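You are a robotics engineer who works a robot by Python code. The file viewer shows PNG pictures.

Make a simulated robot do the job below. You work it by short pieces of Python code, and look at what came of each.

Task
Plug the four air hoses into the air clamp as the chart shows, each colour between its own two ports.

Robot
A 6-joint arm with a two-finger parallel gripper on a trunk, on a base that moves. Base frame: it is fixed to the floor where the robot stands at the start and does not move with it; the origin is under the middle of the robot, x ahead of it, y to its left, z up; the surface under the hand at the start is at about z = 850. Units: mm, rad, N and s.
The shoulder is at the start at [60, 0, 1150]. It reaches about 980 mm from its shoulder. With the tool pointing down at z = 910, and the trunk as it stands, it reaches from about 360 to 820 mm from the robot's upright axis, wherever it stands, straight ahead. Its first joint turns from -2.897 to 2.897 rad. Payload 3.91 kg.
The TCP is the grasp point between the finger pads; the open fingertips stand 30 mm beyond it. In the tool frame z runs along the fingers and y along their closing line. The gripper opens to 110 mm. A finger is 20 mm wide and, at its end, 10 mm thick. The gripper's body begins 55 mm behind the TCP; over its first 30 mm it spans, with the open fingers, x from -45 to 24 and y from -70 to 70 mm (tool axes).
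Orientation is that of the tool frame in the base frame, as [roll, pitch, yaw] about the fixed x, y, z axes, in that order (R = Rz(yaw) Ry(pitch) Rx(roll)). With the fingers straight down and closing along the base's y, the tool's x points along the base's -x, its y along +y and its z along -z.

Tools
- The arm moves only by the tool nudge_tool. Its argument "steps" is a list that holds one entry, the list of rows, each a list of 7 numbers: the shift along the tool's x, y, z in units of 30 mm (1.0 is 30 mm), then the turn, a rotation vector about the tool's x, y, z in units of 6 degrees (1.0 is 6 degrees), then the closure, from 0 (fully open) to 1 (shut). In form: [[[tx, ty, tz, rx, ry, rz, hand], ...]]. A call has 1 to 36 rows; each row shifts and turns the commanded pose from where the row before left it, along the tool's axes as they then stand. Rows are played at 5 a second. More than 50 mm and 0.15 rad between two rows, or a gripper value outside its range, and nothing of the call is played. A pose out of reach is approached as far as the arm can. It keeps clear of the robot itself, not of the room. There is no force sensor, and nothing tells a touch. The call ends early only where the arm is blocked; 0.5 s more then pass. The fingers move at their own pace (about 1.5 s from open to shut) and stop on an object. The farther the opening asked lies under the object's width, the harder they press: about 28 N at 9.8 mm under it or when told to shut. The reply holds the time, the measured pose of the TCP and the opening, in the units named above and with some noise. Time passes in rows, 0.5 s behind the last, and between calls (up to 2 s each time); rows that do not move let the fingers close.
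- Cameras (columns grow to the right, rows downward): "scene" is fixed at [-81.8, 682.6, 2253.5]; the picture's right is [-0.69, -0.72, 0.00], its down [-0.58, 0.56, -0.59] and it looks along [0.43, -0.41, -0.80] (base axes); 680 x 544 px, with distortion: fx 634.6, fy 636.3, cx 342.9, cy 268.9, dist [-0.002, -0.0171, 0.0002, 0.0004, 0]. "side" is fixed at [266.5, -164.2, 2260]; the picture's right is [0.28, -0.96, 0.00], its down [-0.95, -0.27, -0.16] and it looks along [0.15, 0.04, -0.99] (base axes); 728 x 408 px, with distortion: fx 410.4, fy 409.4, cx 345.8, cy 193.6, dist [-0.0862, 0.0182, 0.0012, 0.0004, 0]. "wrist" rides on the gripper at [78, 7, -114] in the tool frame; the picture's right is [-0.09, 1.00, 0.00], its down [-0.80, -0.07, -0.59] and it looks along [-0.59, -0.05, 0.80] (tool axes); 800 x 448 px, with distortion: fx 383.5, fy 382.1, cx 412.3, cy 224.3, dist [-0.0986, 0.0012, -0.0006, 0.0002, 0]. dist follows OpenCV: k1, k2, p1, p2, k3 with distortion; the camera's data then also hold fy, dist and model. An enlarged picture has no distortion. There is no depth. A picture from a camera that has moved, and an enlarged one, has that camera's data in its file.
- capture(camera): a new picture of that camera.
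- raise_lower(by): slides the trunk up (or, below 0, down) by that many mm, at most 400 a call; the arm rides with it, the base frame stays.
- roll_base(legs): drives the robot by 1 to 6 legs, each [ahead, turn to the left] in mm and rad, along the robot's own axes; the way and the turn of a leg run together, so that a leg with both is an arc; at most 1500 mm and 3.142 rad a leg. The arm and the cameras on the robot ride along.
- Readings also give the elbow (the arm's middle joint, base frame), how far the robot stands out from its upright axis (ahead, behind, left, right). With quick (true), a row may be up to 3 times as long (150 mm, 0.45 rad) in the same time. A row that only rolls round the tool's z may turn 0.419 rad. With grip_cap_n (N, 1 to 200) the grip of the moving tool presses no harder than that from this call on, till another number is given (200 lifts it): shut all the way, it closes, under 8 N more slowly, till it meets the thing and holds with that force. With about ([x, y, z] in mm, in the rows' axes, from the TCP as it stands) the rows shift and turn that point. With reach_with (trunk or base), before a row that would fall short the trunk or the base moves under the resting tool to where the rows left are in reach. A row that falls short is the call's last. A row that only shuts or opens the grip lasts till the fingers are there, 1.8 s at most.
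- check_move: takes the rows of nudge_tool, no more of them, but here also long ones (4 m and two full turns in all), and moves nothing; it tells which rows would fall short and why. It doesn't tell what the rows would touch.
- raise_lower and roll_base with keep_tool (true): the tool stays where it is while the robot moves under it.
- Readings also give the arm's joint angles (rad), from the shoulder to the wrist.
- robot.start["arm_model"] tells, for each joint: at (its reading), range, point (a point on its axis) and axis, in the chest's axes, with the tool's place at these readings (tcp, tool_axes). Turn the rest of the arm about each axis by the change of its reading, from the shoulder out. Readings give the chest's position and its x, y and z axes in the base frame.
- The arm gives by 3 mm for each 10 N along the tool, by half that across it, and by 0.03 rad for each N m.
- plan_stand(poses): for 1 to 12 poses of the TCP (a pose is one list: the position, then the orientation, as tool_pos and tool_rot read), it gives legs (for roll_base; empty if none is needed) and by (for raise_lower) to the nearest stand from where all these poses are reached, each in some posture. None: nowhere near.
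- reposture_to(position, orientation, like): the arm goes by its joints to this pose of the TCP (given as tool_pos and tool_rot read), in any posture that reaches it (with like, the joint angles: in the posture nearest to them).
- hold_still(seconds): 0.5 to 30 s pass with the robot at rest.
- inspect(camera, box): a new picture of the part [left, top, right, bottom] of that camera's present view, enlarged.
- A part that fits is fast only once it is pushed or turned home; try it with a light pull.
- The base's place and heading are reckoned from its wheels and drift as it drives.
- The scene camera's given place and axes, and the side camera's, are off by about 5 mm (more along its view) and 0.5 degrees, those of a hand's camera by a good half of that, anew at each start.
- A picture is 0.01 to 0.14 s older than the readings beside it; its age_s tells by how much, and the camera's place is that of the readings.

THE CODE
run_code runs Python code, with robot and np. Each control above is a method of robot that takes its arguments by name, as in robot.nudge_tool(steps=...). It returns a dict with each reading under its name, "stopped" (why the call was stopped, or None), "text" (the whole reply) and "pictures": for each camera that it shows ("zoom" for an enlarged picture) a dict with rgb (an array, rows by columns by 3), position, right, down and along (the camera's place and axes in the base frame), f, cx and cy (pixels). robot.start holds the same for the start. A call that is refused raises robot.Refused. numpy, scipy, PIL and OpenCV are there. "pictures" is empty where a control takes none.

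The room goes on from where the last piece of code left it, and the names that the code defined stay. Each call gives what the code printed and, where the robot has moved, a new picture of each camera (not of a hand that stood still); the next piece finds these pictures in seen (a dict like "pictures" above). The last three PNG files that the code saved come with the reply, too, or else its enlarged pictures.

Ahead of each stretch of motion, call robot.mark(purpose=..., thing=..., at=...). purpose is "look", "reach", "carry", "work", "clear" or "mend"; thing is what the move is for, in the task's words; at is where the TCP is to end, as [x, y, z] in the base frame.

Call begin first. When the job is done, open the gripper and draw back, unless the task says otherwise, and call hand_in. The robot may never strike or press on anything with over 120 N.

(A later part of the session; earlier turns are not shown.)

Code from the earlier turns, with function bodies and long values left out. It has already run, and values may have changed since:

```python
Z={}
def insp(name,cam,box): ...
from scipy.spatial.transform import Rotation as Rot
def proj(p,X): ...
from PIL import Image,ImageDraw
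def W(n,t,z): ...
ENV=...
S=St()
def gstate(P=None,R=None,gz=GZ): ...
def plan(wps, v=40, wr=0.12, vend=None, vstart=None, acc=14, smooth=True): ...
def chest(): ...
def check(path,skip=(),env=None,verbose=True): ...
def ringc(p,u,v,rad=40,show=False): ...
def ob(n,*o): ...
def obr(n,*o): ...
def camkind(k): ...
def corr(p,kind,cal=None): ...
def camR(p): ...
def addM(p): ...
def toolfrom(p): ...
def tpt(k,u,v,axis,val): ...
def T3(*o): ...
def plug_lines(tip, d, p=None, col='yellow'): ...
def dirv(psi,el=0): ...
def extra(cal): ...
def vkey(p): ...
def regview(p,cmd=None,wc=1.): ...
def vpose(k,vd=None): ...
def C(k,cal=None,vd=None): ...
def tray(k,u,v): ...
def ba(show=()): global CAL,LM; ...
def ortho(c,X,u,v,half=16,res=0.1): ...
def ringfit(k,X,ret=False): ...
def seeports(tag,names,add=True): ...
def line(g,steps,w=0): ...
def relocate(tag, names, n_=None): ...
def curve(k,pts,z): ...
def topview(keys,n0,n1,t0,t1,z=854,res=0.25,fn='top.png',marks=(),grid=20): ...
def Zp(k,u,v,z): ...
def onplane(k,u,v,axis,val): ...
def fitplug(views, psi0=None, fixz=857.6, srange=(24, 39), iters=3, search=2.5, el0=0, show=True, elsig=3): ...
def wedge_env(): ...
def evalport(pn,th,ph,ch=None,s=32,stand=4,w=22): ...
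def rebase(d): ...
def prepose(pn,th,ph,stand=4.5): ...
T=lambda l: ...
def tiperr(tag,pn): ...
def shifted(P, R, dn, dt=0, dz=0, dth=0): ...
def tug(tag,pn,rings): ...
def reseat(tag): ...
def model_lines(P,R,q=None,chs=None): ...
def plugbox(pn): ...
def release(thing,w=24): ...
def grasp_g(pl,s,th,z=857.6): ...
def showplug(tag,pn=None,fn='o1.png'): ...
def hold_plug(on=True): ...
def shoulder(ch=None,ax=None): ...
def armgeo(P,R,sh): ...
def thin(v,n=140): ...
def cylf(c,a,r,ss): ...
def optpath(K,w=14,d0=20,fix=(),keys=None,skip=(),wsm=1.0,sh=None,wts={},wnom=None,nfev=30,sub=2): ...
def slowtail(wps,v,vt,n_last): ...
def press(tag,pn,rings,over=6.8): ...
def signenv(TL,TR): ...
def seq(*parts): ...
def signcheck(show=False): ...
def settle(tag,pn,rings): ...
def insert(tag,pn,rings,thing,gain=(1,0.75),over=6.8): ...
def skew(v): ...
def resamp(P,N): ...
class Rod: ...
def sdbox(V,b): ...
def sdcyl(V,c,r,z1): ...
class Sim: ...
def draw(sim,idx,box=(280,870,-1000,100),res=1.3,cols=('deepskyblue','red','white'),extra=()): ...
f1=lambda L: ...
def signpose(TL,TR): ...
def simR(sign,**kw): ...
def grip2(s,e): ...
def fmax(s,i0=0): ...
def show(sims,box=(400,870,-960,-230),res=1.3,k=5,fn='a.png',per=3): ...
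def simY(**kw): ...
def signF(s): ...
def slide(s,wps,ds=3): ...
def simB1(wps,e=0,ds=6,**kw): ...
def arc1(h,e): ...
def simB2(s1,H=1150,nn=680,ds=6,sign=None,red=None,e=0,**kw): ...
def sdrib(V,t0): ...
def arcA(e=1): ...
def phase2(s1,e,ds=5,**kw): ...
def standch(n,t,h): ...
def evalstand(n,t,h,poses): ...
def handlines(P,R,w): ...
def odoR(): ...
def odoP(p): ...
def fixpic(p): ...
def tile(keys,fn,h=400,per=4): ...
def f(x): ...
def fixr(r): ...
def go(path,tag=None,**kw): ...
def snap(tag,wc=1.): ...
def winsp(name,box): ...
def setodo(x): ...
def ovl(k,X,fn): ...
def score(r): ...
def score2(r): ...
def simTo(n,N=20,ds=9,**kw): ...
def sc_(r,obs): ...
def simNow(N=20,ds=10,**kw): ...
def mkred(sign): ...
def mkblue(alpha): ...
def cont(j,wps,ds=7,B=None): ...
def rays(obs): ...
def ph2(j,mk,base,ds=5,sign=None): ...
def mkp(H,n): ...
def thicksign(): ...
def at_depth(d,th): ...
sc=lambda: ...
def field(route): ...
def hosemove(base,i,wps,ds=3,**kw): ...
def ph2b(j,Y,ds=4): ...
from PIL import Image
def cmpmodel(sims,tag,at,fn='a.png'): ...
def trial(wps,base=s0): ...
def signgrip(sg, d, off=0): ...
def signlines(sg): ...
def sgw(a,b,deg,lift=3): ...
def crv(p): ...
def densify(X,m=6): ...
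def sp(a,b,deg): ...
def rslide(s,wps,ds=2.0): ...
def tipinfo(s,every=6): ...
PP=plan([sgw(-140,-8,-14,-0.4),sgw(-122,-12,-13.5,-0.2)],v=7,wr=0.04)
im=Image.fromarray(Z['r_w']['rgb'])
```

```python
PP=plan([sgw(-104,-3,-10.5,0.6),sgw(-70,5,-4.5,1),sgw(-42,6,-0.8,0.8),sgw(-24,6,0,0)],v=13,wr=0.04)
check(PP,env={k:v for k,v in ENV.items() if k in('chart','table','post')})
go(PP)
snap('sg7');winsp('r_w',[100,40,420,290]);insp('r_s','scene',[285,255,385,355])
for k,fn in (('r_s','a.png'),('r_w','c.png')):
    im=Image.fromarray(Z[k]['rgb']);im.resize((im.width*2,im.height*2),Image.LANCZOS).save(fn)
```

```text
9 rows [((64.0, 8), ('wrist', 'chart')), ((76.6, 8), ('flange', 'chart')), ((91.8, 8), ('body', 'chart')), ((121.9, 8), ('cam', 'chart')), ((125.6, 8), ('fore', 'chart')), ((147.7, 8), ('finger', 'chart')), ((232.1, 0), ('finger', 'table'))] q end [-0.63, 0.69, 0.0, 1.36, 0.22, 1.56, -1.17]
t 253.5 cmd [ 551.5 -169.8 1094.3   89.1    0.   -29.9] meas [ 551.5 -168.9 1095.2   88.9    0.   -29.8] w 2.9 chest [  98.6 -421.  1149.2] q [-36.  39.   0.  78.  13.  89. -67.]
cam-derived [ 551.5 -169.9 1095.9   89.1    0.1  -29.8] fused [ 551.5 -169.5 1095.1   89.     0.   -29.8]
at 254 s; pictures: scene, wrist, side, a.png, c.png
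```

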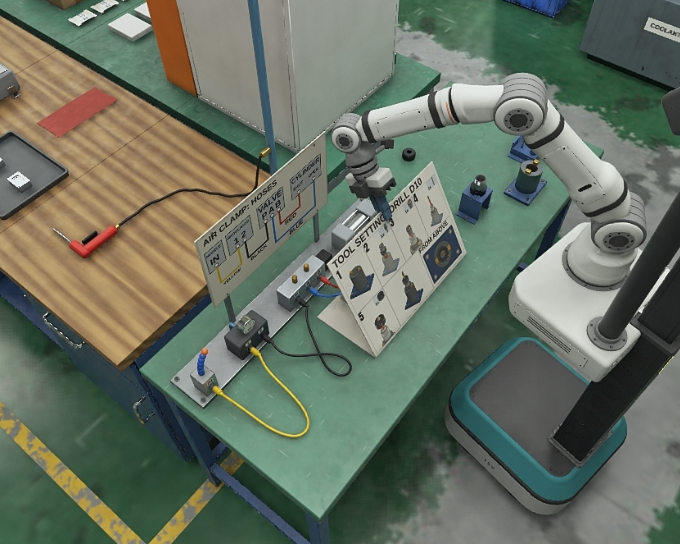

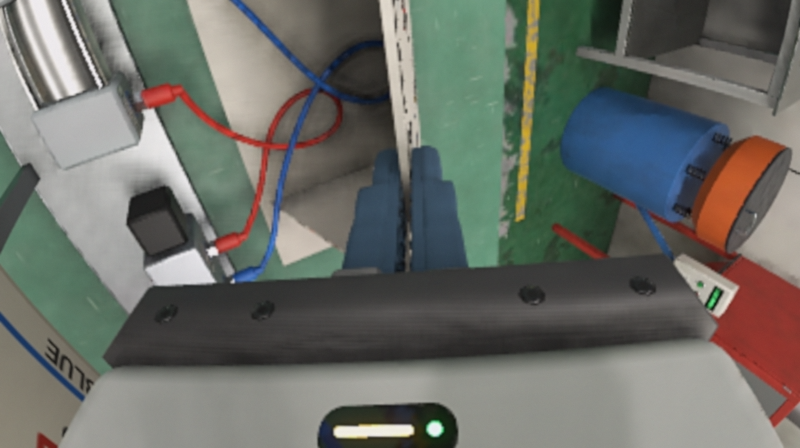

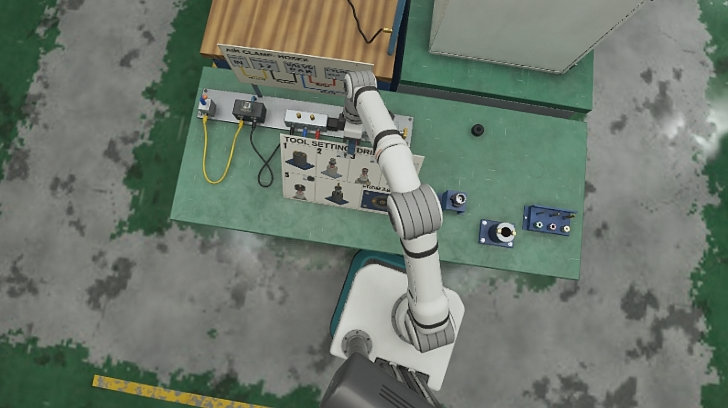

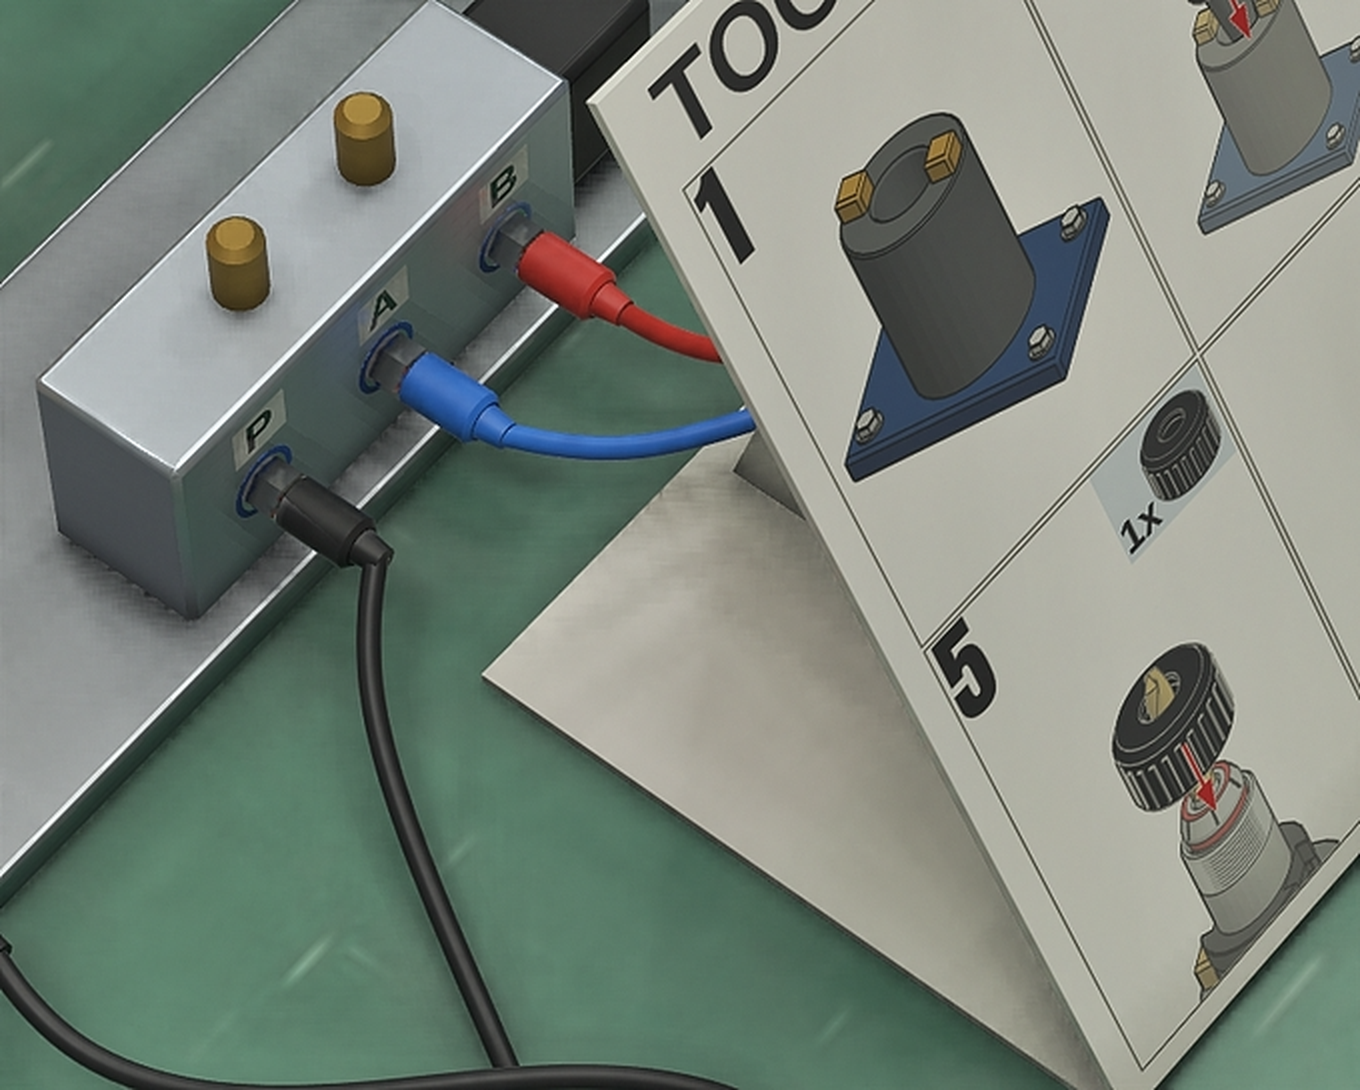

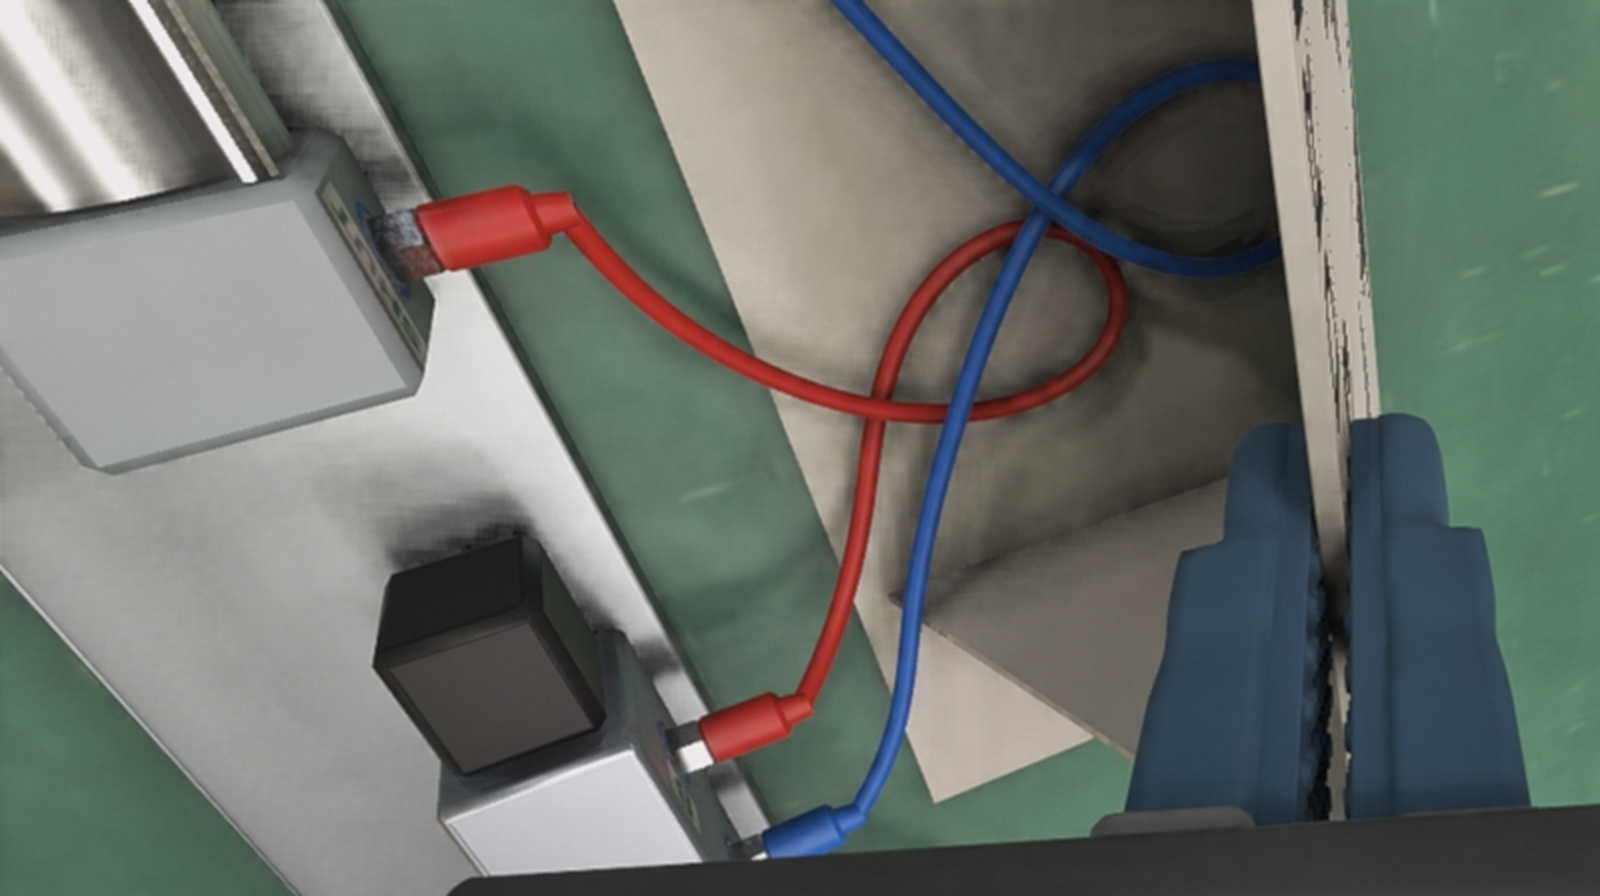

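```python
sgf=sp(-24,6,0);Rz=Rot.from_euler('z',sgf[2]).as_matrix()[:2,:2]
ENV.update(signenv(sgf[:2]+Rz@[0,210],sgf[:2]+Rz@[0,-210]));thicksign()
sv=(S.P,S.R,S.w);S.w=26
g1=signgrip(sgf,-22,1.6)
PE=plan([list(g1)+[44],[575,-185,1190,86,0,-22,70],[535,-235,1235,78,0,-10,95],[470,-300,1250,68,0,0,110]],v=36,wr=0.12)
S.P,S.R,S.w=sv
o=check(PE[3:],env={k:v for k,v in ENV.items() if k in('chart','sign','post')})
print([np.round(gstate(p[0],p[1])).tolist() for p in PE[:5]])
if min(v[0][0] for v in o)>8:
    robot.mark(purpose="clear",thing="TOOL SETTING sign",at=PE[-1][0].round().tolist())
    go([(S.P,S.R,26)]+PE)
```

```text
8 rows [((72.2, 0), ('finger', 'sign')), ((97.5, 0), ('body', 'chart')), ((108.0, 0), ('finger', 'chart')), ((121.0, 0), ('flange', 'chart')), ((154.5, 0), ('wrist', 'chart')), ((154.8, 0), ('body', 'sign')), ((240.1, 2), ('flange', 'sign'))] q end [-0.55, -0.01, 0.0, 1.87, -0.0, 1.28, -0.82]
[[560.0, -170.0, 1104.0, 89.0, 0.0, -30.0], [573.0, -170.0, 1126.0, 89.0, 0.0, -30.0], [575.0, -174.0, 1159.0, 88.0, 0.0, -28.0], [575.0, -185.0, 1191.0, 86.0, 0.0, -22.0], [563.0, -204.0, 1215.0, 83.0, 0.0, -16.0]]
t 256.9 cmd [ 470. -300. 1250.   68.    0.   -0.] meas [ 471.1 -299.6 1250.8   68.2   -0.2    0.1] w 108.0 chest [  98.6 -421.  1149.2] q [-32.  -1.   0. 107.   0.  73. -47.]
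at 257 s; pictures: scene, wrist, side
```

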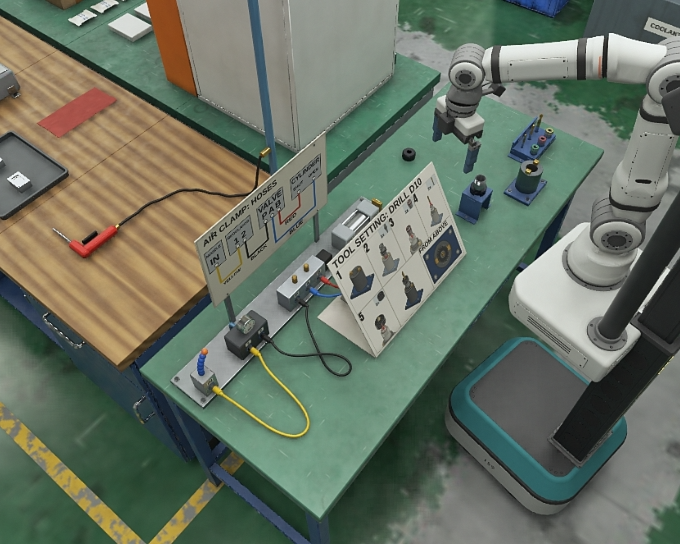

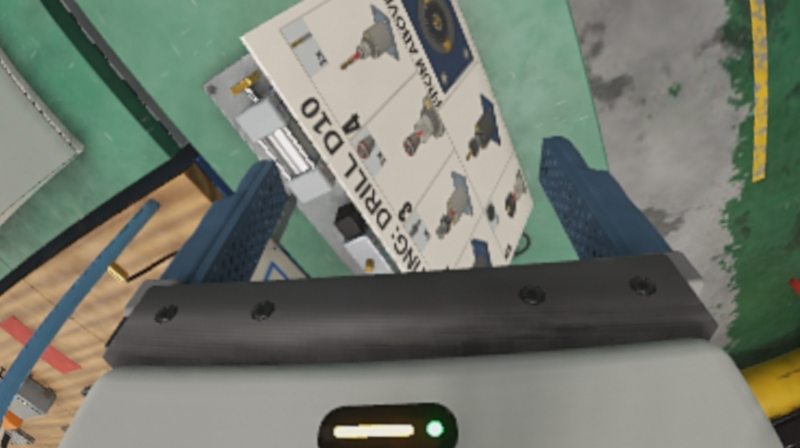

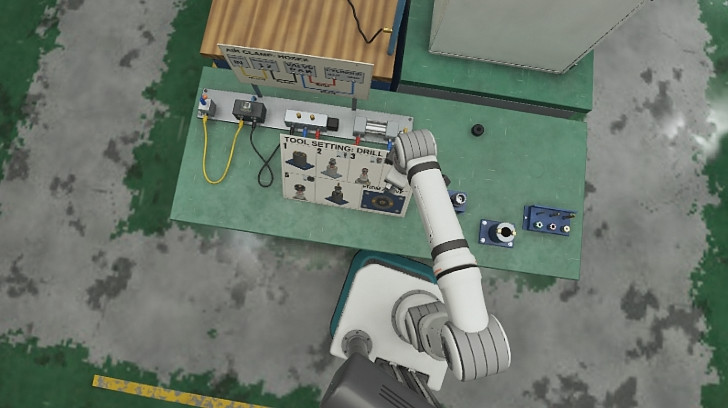

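```python
insp('f1','side',[192,90,272,135]);insp('f2','side',[272,105,342,145]);insp('f3','side',[340,112,410,152]);insp('f4','side',[205,30,385,131])
tile(['f1','f2','f3','f4'],'a.png',per=2)
insp('f5','scene',[185,360,235,400]);insp('f6','scene',[230,318,280,358]);insp('f7','scene',[282,268,337,312]);insp('f8','scene',[185,125,345,310])
tile(['f5','f6','f7','f8'],'b.png',per=2)
a=robot.start['pictures']['scene']['rgb'];b=robot.capture(camera='scene')['pictures']['scene']['rgb']
a2=robot.start['pictures']['side']['rgb'];b2=robot.capture(camera='side')['pictures']['side']['rgb']
top=np.hstack([a,b]);bot=np.hstack([a2[:,:680],b2[:,:680]]);Image.fromarray(np.vstack([top,bot])).resize((1768,1238),Image.LANCZOS).save('c.png')
```

```text
a.png cell 728 409
b.png cell 680 545
at 257 s; pictures: a.png, b.png, c.png
```

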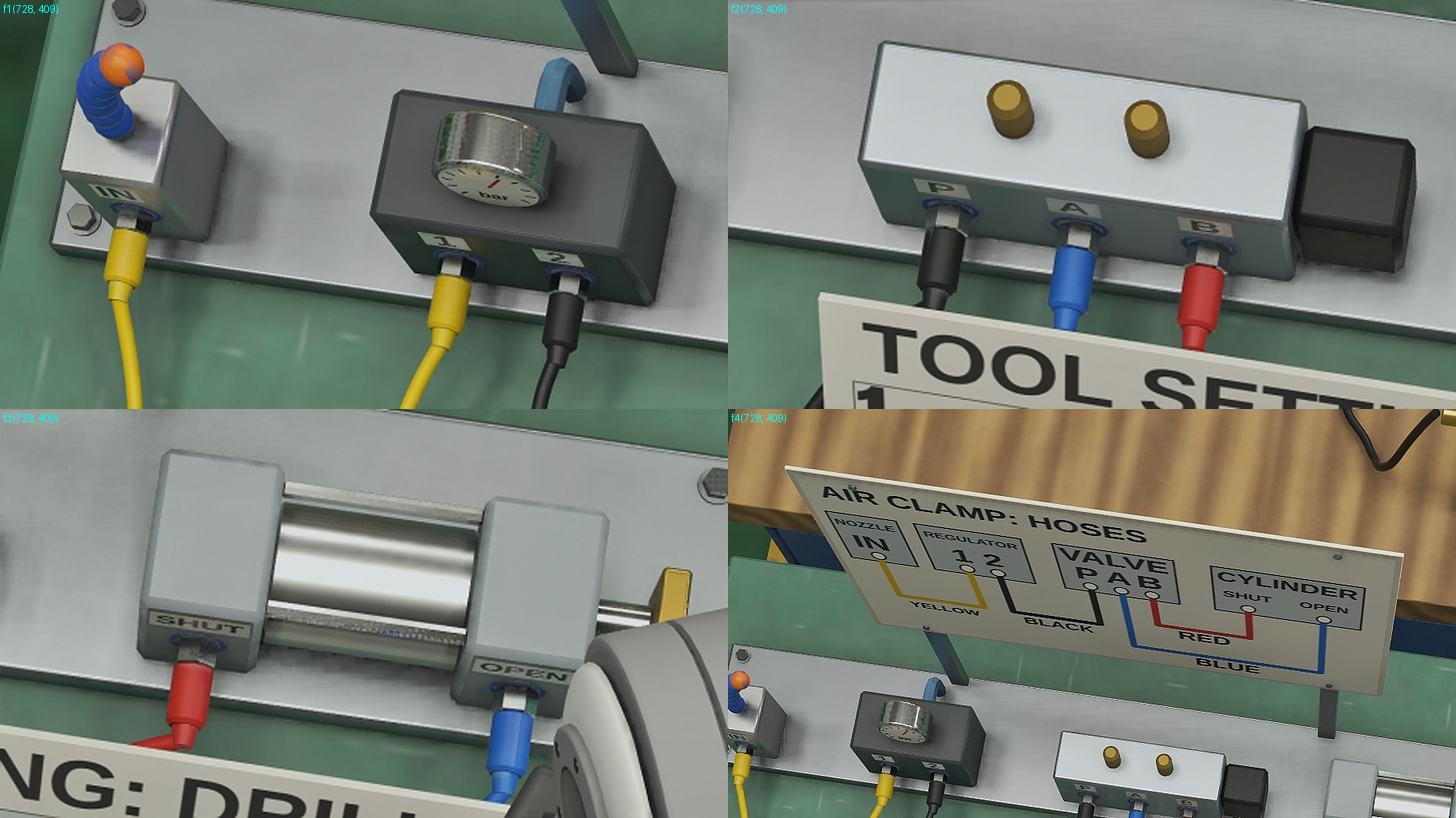

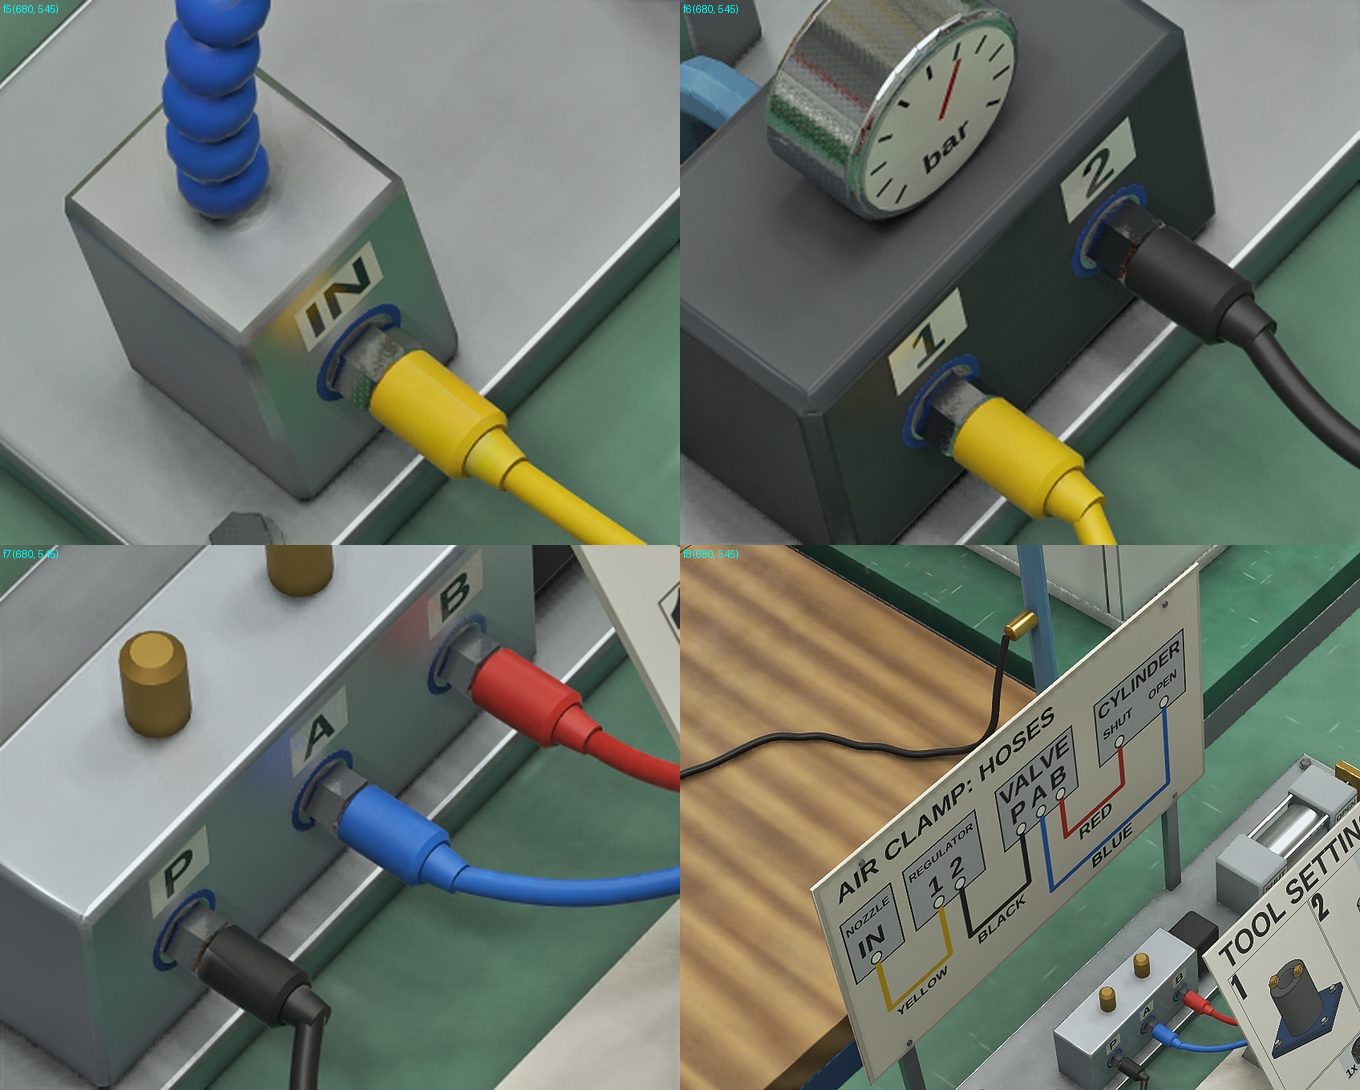

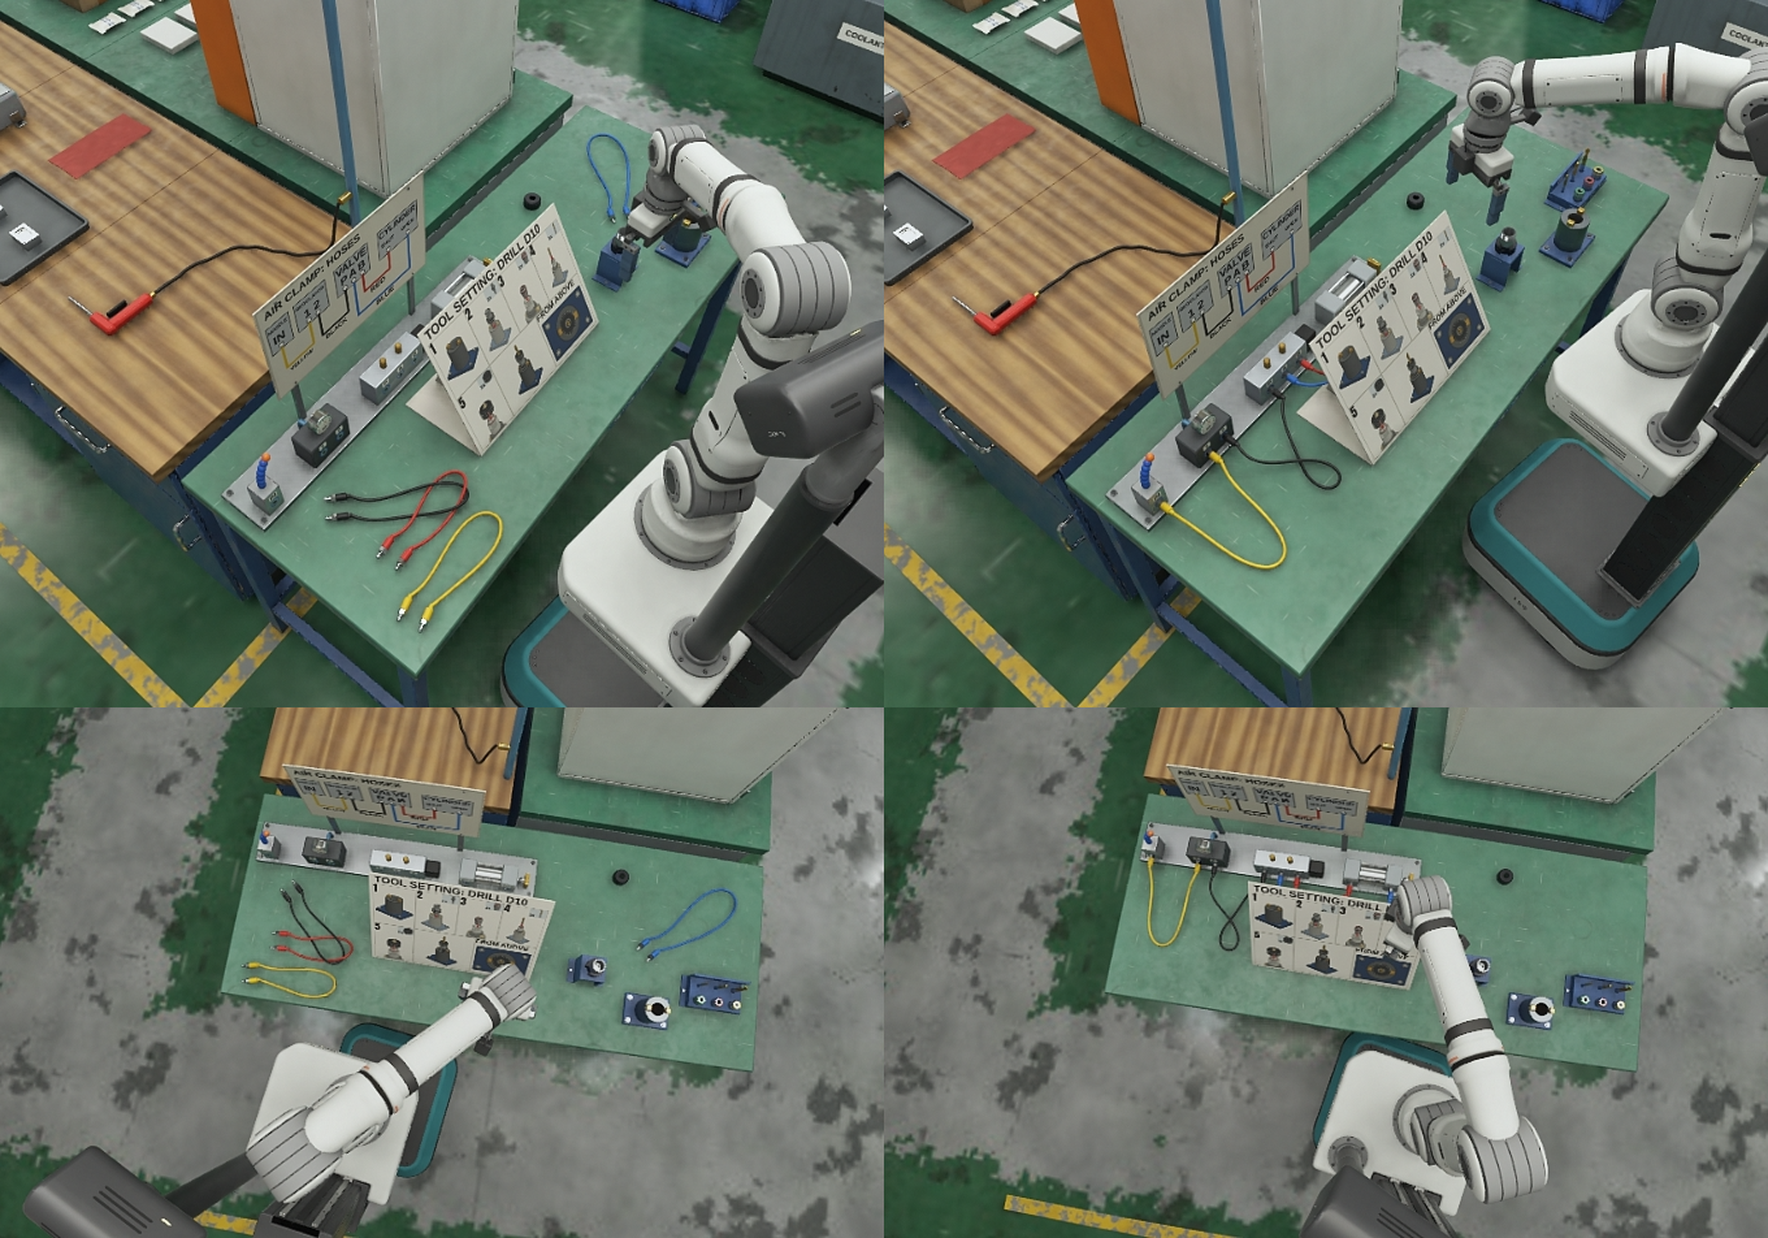

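```python
TLp=W(*(sgf[:2]+Rz@[0,210]),1115);TRp=W(*(sgf[:2]+Rz@[0,-210]),1115)
insp('g1','scene',[314,252,344,276]);insp('g2','side',[266,124,298,142]);insp('g3','scene',[417,150,447,174])
ims=[]
for k,X in(('g1',TLp),('g2',TLp),('g3',TRp)):
    im=Image.fromarray(Z[k]['rgb']).copy();d=ImageDraw.Draw(im);u=proj(C(k),X)[0];d.ellipse([u[0]-4,u[1]-4,u[0]+4,u[1]+4],outline='red');print(k,u.round())
    u0=proj(C(k),W(588.8,33.8,1115) if X is TLp else W(582.4,-385.7,1115))[0];d.ellipse([u0[0]-4,u0[1]-4,u0[0]+4,u0[1]+4],outline='cyan');Z[k+'o']={'rgb':np.array(im)}
tile(['g1o','g2o','g3o'],'a.png',per=2)
```

```text
g1 [313. 287.]
g2 [335. 223.]
g3 [345. 269.]
a.png cell 728 545
at 257 s; pictures: a.png
```

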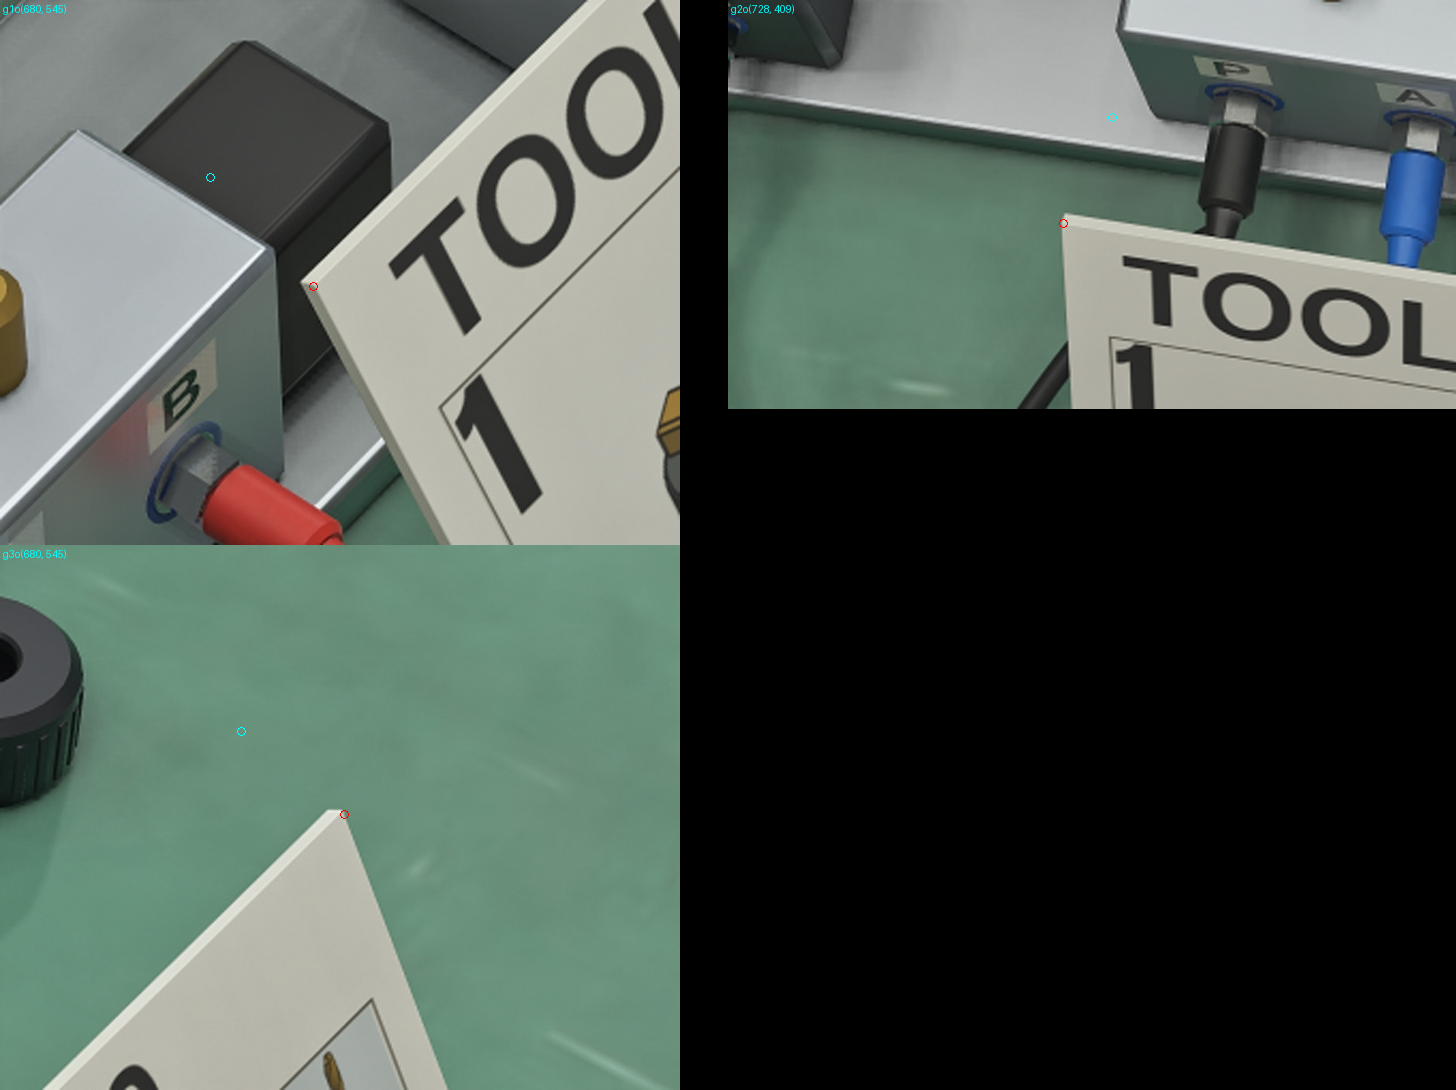

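Request:
hand_in()

```text
Handed in.
```

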